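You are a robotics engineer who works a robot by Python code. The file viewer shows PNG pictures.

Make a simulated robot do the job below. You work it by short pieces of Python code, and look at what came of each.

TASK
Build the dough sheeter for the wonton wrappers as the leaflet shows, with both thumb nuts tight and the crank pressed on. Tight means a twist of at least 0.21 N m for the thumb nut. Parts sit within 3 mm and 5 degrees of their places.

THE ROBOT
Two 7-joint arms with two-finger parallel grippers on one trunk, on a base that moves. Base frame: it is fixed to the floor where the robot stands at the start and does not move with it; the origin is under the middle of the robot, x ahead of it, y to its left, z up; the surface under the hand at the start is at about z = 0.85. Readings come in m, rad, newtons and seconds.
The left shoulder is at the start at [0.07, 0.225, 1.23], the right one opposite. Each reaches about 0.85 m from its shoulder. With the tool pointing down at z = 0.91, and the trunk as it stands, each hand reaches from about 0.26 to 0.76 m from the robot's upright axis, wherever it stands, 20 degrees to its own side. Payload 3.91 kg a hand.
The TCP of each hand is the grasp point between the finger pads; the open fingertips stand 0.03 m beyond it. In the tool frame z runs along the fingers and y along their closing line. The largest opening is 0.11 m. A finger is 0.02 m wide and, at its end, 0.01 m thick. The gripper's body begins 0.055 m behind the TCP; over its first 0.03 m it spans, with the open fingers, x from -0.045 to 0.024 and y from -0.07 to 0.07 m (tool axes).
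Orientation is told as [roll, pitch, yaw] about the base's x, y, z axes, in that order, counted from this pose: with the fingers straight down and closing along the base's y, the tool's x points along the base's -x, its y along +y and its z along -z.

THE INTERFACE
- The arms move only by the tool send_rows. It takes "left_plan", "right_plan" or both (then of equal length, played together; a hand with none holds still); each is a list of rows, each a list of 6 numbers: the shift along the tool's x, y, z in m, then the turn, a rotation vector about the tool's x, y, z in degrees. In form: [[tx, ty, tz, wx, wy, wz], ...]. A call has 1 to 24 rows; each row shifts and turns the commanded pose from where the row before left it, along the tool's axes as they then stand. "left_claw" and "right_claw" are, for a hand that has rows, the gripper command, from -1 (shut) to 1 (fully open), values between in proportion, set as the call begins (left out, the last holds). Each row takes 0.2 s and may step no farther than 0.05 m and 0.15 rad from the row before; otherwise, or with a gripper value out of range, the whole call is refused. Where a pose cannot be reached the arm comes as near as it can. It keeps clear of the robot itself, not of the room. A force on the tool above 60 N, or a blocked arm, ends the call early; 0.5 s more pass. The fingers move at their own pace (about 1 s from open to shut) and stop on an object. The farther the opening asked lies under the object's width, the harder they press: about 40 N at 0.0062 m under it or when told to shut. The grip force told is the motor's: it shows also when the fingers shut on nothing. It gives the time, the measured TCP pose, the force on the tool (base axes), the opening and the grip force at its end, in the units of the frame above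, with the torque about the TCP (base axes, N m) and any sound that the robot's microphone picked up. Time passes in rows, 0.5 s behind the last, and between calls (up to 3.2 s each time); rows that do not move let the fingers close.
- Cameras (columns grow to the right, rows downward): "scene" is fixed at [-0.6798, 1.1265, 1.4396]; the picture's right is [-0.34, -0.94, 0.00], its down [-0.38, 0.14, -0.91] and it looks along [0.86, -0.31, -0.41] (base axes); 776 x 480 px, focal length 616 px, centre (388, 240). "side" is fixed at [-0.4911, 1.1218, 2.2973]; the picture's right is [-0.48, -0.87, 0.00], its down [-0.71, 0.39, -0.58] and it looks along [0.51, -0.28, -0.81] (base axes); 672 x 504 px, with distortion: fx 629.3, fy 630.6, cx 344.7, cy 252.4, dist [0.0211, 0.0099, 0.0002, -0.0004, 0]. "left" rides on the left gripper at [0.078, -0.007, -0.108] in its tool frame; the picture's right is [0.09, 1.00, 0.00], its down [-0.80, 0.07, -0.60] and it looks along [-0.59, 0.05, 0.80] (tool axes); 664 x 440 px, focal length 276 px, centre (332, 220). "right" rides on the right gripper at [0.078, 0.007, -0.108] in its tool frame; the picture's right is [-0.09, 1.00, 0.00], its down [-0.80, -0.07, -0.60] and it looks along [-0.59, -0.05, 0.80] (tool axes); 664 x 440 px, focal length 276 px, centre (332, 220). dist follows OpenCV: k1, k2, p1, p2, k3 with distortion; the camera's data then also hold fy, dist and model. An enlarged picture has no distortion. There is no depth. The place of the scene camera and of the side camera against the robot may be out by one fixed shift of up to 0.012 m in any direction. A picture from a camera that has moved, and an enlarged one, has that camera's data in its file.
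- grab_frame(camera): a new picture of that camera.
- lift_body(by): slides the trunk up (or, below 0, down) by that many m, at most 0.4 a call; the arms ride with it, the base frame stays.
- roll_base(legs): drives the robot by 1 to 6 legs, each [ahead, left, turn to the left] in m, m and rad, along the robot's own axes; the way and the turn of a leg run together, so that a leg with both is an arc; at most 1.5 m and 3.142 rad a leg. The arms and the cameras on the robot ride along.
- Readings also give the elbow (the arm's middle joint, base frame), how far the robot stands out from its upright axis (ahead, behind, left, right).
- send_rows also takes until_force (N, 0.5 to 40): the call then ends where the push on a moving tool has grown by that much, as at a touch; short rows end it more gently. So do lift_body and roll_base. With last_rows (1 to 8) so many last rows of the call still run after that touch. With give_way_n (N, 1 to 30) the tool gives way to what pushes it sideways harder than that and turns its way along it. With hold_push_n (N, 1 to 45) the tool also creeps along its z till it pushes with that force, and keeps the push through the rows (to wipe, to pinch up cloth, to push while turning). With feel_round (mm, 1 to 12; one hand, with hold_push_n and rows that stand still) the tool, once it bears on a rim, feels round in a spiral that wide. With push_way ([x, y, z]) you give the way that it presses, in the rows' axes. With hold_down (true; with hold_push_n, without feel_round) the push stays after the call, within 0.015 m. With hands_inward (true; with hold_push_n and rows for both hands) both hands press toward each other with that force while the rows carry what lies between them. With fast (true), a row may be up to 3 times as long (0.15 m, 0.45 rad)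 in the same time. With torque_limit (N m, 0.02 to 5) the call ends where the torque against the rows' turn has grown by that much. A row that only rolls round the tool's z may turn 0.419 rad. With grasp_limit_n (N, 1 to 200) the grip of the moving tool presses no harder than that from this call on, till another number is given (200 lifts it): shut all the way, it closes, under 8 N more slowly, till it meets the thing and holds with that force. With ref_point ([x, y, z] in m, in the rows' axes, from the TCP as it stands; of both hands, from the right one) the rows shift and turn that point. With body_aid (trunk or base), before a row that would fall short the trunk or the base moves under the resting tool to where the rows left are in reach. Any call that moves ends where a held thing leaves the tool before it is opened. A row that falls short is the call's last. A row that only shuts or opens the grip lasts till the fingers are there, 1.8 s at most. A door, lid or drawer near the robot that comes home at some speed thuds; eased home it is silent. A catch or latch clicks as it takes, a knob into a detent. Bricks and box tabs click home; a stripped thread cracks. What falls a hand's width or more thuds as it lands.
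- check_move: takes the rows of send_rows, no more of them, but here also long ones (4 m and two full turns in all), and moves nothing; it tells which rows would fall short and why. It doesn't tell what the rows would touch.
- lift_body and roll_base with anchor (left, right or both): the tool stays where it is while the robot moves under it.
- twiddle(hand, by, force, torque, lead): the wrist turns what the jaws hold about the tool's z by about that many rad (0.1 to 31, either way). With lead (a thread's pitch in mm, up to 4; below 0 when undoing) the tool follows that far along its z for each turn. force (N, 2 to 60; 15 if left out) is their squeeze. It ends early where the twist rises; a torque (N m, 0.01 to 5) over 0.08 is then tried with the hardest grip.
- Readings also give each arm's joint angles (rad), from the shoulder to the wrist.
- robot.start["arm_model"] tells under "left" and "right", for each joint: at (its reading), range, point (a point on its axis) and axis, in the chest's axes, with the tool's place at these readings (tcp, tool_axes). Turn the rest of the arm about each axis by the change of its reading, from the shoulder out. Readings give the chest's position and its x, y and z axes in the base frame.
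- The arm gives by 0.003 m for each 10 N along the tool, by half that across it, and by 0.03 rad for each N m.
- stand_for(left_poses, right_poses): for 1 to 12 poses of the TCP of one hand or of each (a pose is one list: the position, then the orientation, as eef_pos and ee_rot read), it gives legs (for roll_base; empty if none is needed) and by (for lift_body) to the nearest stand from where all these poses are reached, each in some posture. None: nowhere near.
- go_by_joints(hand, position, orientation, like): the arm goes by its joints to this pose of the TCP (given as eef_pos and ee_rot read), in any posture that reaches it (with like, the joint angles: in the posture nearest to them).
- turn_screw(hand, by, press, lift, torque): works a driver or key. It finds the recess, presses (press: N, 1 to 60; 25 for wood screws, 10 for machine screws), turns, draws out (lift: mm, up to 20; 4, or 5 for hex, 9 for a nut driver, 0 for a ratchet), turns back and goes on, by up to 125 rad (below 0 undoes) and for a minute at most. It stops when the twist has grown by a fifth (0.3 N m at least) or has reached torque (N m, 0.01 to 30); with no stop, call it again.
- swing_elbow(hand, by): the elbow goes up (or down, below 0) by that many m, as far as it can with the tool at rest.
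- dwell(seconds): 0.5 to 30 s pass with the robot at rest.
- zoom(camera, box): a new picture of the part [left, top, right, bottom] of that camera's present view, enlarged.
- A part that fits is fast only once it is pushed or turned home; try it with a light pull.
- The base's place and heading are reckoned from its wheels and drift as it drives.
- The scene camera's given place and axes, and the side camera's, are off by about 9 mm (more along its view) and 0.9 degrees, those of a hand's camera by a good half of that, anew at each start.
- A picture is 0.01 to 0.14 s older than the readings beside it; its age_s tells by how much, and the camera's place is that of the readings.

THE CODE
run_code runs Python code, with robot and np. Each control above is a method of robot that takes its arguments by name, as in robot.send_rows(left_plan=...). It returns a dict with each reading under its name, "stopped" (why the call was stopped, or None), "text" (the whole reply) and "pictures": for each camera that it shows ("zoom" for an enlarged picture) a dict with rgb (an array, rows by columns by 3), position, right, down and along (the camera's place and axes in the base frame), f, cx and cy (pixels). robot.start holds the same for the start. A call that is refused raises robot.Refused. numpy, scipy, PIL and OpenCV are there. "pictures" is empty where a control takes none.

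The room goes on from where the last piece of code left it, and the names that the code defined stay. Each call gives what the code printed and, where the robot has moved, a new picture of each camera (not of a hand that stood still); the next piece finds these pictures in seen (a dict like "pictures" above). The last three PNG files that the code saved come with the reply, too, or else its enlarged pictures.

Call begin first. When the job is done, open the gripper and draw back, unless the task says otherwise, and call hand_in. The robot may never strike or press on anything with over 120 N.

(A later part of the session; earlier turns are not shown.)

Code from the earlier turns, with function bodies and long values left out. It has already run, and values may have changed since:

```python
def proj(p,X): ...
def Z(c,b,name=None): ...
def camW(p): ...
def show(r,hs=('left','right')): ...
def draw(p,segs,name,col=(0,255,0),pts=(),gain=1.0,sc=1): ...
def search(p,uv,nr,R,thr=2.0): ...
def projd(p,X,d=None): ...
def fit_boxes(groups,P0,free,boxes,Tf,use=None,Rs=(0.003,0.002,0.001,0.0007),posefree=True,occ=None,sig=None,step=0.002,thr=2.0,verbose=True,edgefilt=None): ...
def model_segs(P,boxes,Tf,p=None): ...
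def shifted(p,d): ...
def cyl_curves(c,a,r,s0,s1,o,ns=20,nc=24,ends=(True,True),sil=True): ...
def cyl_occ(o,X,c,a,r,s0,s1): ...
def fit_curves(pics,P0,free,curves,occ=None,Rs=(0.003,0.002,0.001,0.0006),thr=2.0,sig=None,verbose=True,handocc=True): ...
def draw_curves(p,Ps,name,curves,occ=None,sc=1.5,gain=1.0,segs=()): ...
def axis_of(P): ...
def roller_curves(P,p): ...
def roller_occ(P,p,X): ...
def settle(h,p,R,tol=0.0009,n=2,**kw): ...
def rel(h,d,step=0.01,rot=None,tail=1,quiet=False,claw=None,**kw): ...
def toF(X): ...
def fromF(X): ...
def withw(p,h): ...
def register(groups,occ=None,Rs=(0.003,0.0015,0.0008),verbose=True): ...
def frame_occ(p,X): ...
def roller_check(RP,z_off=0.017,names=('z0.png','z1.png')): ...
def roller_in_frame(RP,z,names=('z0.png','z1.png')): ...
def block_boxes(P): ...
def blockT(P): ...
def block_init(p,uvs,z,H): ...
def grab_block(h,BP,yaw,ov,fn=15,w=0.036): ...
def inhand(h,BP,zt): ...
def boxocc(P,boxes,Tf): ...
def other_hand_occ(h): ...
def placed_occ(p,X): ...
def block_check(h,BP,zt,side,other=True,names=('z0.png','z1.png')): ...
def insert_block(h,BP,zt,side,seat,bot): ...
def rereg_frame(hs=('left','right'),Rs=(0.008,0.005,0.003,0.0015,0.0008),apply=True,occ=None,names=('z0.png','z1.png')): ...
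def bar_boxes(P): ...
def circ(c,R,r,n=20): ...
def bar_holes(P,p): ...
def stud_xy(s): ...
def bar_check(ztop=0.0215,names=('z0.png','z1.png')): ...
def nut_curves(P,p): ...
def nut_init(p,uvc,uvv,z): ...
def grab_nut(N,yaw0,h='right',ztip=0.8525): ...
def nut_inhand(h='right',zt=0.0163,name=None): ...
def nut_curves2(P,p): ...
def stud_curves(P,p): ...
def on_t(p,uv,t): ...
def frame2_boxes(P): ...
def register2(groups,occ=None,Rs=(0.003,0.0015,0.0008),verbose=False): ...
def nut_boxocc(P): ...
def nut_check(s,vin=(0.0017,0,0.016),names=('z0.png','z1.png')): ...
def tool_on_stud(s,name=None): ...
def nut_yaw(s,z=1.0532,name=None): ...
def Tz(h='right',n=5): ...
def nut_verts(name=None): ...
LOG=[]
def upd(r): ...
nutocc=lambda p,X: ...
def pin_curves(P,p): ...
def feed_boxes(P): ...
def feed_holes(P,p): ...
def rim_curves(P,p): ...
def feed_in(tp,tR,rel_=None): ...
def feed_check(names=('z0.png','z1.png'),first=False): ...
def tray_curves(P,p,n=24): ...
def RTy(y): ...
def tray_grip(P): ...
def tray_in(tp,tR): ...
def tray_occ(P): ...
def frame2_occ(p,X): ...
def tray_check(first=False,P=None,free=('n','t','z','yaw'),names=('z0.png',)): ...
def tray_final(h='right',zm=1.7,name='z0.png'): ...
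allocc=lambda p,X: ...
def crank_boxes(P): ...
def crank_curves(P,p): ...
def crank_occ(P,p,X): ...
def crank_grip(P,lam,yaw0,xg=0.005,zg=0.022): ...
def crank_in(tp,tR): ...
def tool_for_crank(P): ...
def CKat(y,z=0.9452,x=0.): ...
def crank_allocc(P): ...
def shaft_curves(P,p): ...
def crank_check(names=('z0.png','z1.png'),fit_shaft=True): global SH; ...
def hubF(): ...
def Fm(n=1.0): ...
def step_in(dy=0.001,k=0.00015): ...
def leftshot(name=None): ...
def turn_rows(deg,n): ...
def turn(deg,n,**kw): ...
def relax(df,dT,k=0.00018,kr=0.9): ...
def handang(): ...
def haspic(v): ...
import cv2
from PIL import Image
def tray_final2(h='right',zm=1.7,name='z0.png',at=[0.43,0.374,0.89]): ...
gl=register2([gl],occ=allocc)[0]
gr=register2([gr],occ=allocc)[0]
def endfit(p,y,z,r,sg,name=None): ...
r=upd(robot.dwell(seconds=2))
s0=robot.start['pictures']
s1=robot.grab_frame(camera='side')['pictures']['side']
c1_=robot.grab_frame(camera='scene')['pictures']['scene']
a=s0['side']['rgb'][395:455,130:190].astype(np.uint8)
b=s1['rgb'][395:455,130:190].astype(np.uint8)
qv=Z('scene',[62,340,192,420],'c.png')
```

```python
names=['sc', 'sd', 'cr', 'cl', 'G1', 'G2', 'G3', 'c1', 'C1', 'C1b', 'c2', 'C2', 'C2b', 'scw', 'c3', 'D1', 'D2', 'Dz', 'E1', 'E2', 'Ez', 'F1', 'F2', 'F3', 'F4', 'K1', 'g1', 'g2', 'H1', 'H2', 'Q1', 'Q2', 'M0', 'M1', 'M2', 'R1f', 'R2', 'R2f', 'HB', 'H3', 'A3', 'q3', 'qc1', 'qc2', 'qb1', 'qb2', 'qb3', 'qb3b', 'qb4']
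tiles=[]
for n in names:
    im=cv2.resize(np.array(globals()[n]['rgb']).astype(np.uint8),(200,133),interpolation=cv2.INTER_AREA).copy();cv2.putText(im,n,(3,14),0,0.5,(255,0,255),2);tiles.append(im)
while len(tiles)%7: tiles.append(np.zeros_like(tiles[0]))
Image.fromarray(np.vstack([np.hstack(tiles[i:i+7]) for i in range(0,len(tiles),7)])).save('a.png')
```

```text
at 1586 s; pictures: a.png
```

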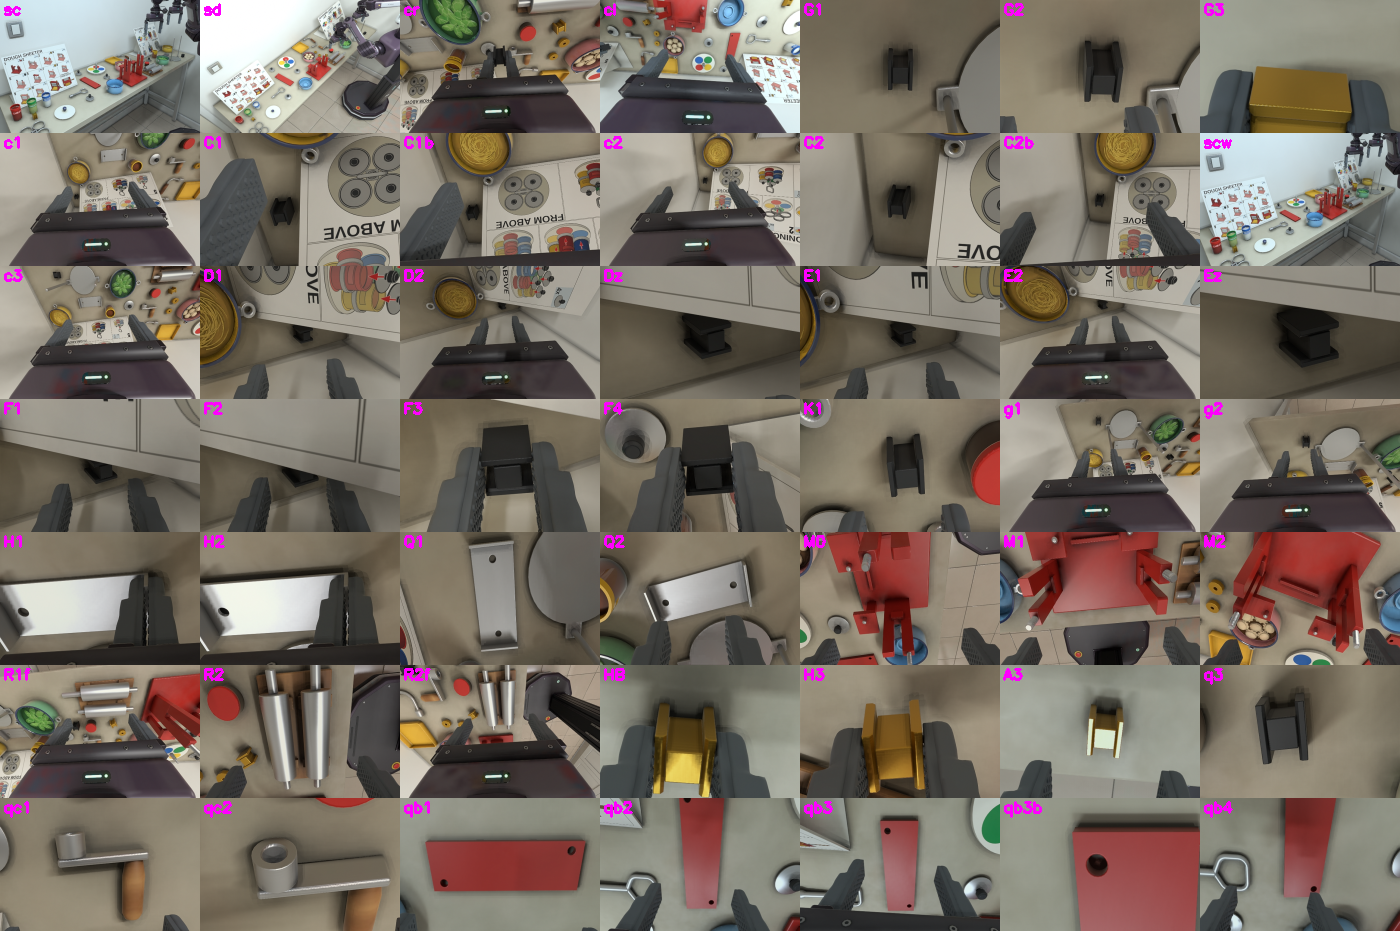

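```python
from scipy.optimize import least_squares
from scipy.ndimage import map_coordinates
S0=camW(s0['scene']);S1=camW(c1_);QV=qv
def jar_cur(P,p):
    c=np.array([P['n'],P['t'],0.]);o=p['position'];ez=np.array([0,0,1.])
    A=cyl_curves(c,ez,P['R'],P['zt']-P['hr'],P['zt'],o,4,48,(True,True))
    B=cyl_curves(c,ez,P['r'],0.849,P['zt']-P['hr']-0.003,o,10,48,(True,False))
    return [np.concatenate([A[i],B[i]]) for i in range(3)]
def bp(p,uv,z):
    d=np.array(p['along'])+np.array(p['right'])*(uv[0]-p['cx'])/p['f']+np.array(p['down'])*(uv[1]-p['cy'])/p['f'];return p['position']+d*(z-p['position'][2])/d[2]
b0=bp(QV,(405,325),0.849);print(b0)
J=dict(n=b0[0],t=b0[1],R=0.027,r=0.0255,zt=0.849+0.07,hr=0.012)
pts_top=[(249,115),(290,62),(350,41),(410,37),(455,55),(466,80),(440,118),(380,142),(310,150),(262,138)]
pts_bot=[(312,365),(350,386),(400,386),(460,366),(500,335),(511,300)]
def cd(p,c,r,uv):
    th=np.linspace(0,2*np.pi,720);U=proj(p,c+r*np.c_[np.cos(th),np.sin(th),0*th]);return np.min(np.linalg.norm(U[None]-np.array(uv)[:,None],axis=2),1)
s=least_squares(lambda x:np.r_[cd(QV,np.array([x[0],x[1],x[2]]),x[3],pts_top),cd(QV,np.array([x[0],x[1],0.849]),x[3]-0.001,pts_bot)],[J['n'],J['t'],J['zt'],J['R']],x_scale=0.001,diff_step=1e-3)
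print(s.x,np.abs(s.fun).mean());J.update(n=s.x[0],t=s.x[1],zt=s.x[2],R=s.x[3],r=s.x[3]-0.001)
J=fit_curves([QV],J,['n','t','R','r','zt','hr'],jar_cur,Rs=(0.002,0.001,0.0006),handocc=False)
draw_curves(QV,[J],'z0.png',jar_cur,sc=1.2)
```

```text
[0.5745 1.0468 0.849 ]
[0.573  1.0463 0.9196 0.0248] 1.5106687811471338
{'n': 0.5759, 't': 1.0462, 'R': 0.0245, 'r': 0.0239, 'zt': 0.9182, 'hr': 0.0118} n 80 med err mm 0.06
at 1586 s; pictures: z0.png
```

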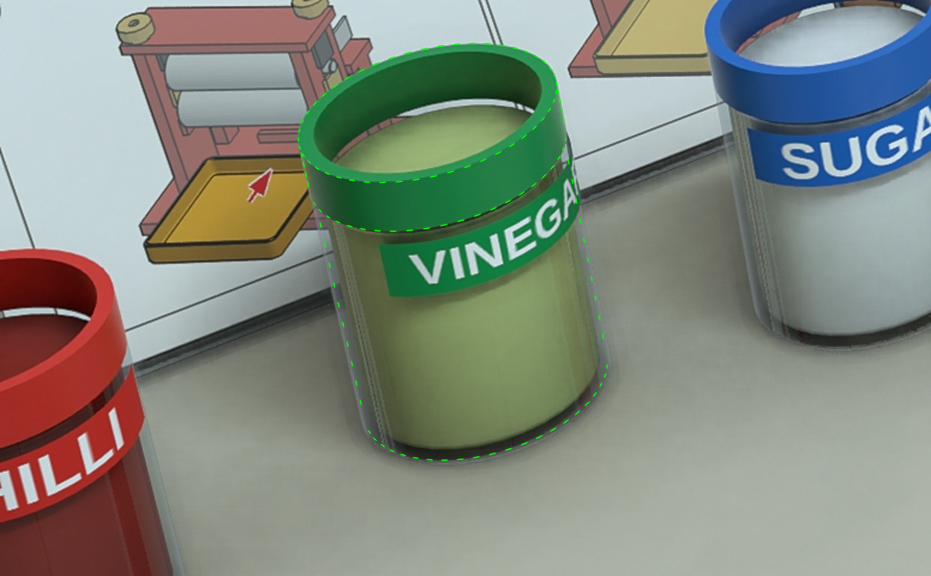

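```python
def rim_cur(P,p):
    c=np.array([P['n'],P['t'],0.]);return cyl_curves(c,np.array([0,0,1.]),P['R'],P['zt']-P['hr'],P['zt'],p['position'],4,48,(True,True))
J1=fit_curves([S1],J,['n','t'],rim_cur,Rs=(0.003,0.002),handocc=False)
c0=bp(S0,(85+222/6,335+165/6),J['zt']);J0=fit_curves([S0],dict(J,n=c0[0],t=c0[1]),['n','t'],rim_cur,Rs=(0.004,0.003,0.002),handocc=False)
print('shift',J1['n']-J0['n'],J1['t']-J0['t'])
def unwrap(p,P,r=0.0248):
    th=np.radians(np.arange(60,241,0.25));zz=np.linspace(P['zt']+0.002,P['zt']-0.032,80)
    X=np.stack([P['n']+r*np.cos(th)[None]+0*zz[:,None],P['t']+r*np.sin(th)[None]+0*zz[:,None],zz[:,None]+0*th[None]],-1)
    uv=proj(p,X.reshape(-1,3)).reshape(80,-1,2)
    return np.stack([map_coordinates(np.array(p['rgb'])[...,k].astype(float),[uv[...,1],uv[...,0]],order=3) for k in range(3)],-1)
U0=unwrap(S0,J0);U1=unwrap(S1,J1);UZ=unwrap(QV,J)
Image.fromarray(np.clip(np.vstack([U0,U1,UZ]),0,255).astype(np.uint8)).resize((1448,480)).save('a.png')
def rot_between(Ua,Ub,lo=230,hi=480):
    A=Ua[38:62,:,0];B=Ub[38:62,:,0];sc=[]
    for s in range(-60,160):
        a=A[:,lo:hi].ravel();b=B[:,lo+s:hi+s].ravel();sc.append(np.corrcoef(a,b)[0,1])
    return (np.argmax(sc)-60)*0.25,max(sc)
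print(rot_between(U0,U1),rot_between(U0,UZ))
```

```text
{'n': 0.5749, 't': 1.0462} n 25 med err mm 0.2
{'n': 0.5592, 't': 1.0538} n 33 med err mm 0.65
shift 0.01567612394035567 -0.007625821212761341
(np.float64(22.75), np.float64(0.8845782856191909)) (np.float64(8.25), np.float64(0.38616493452299006))
at 1586 s; pictures: a.png
```

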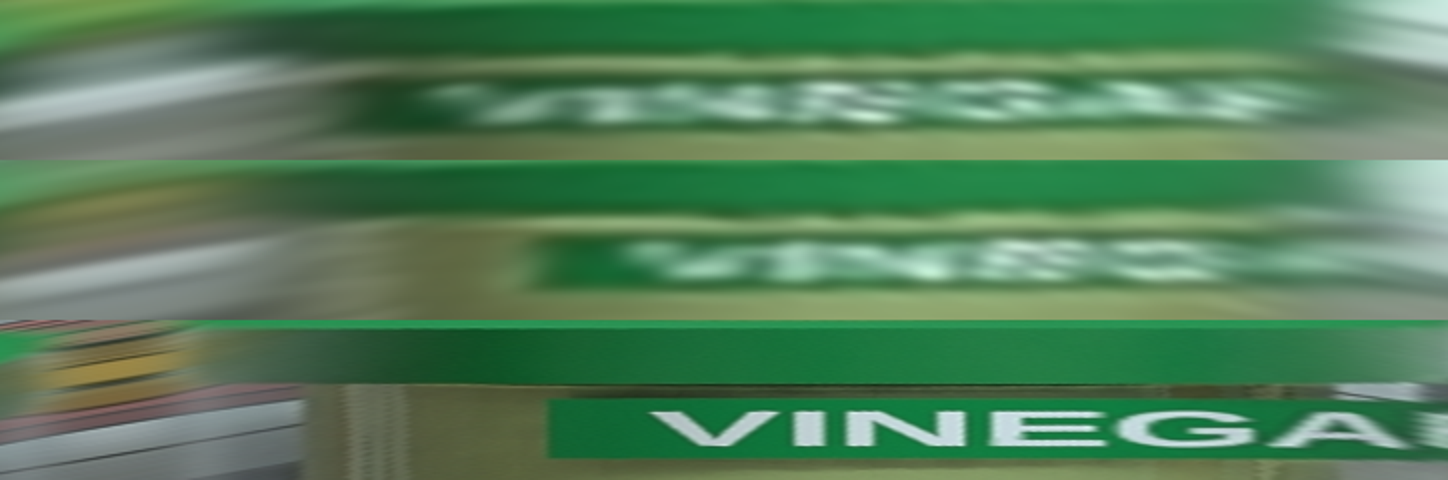

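Request:
hand_in()

```text
Handed in.
```

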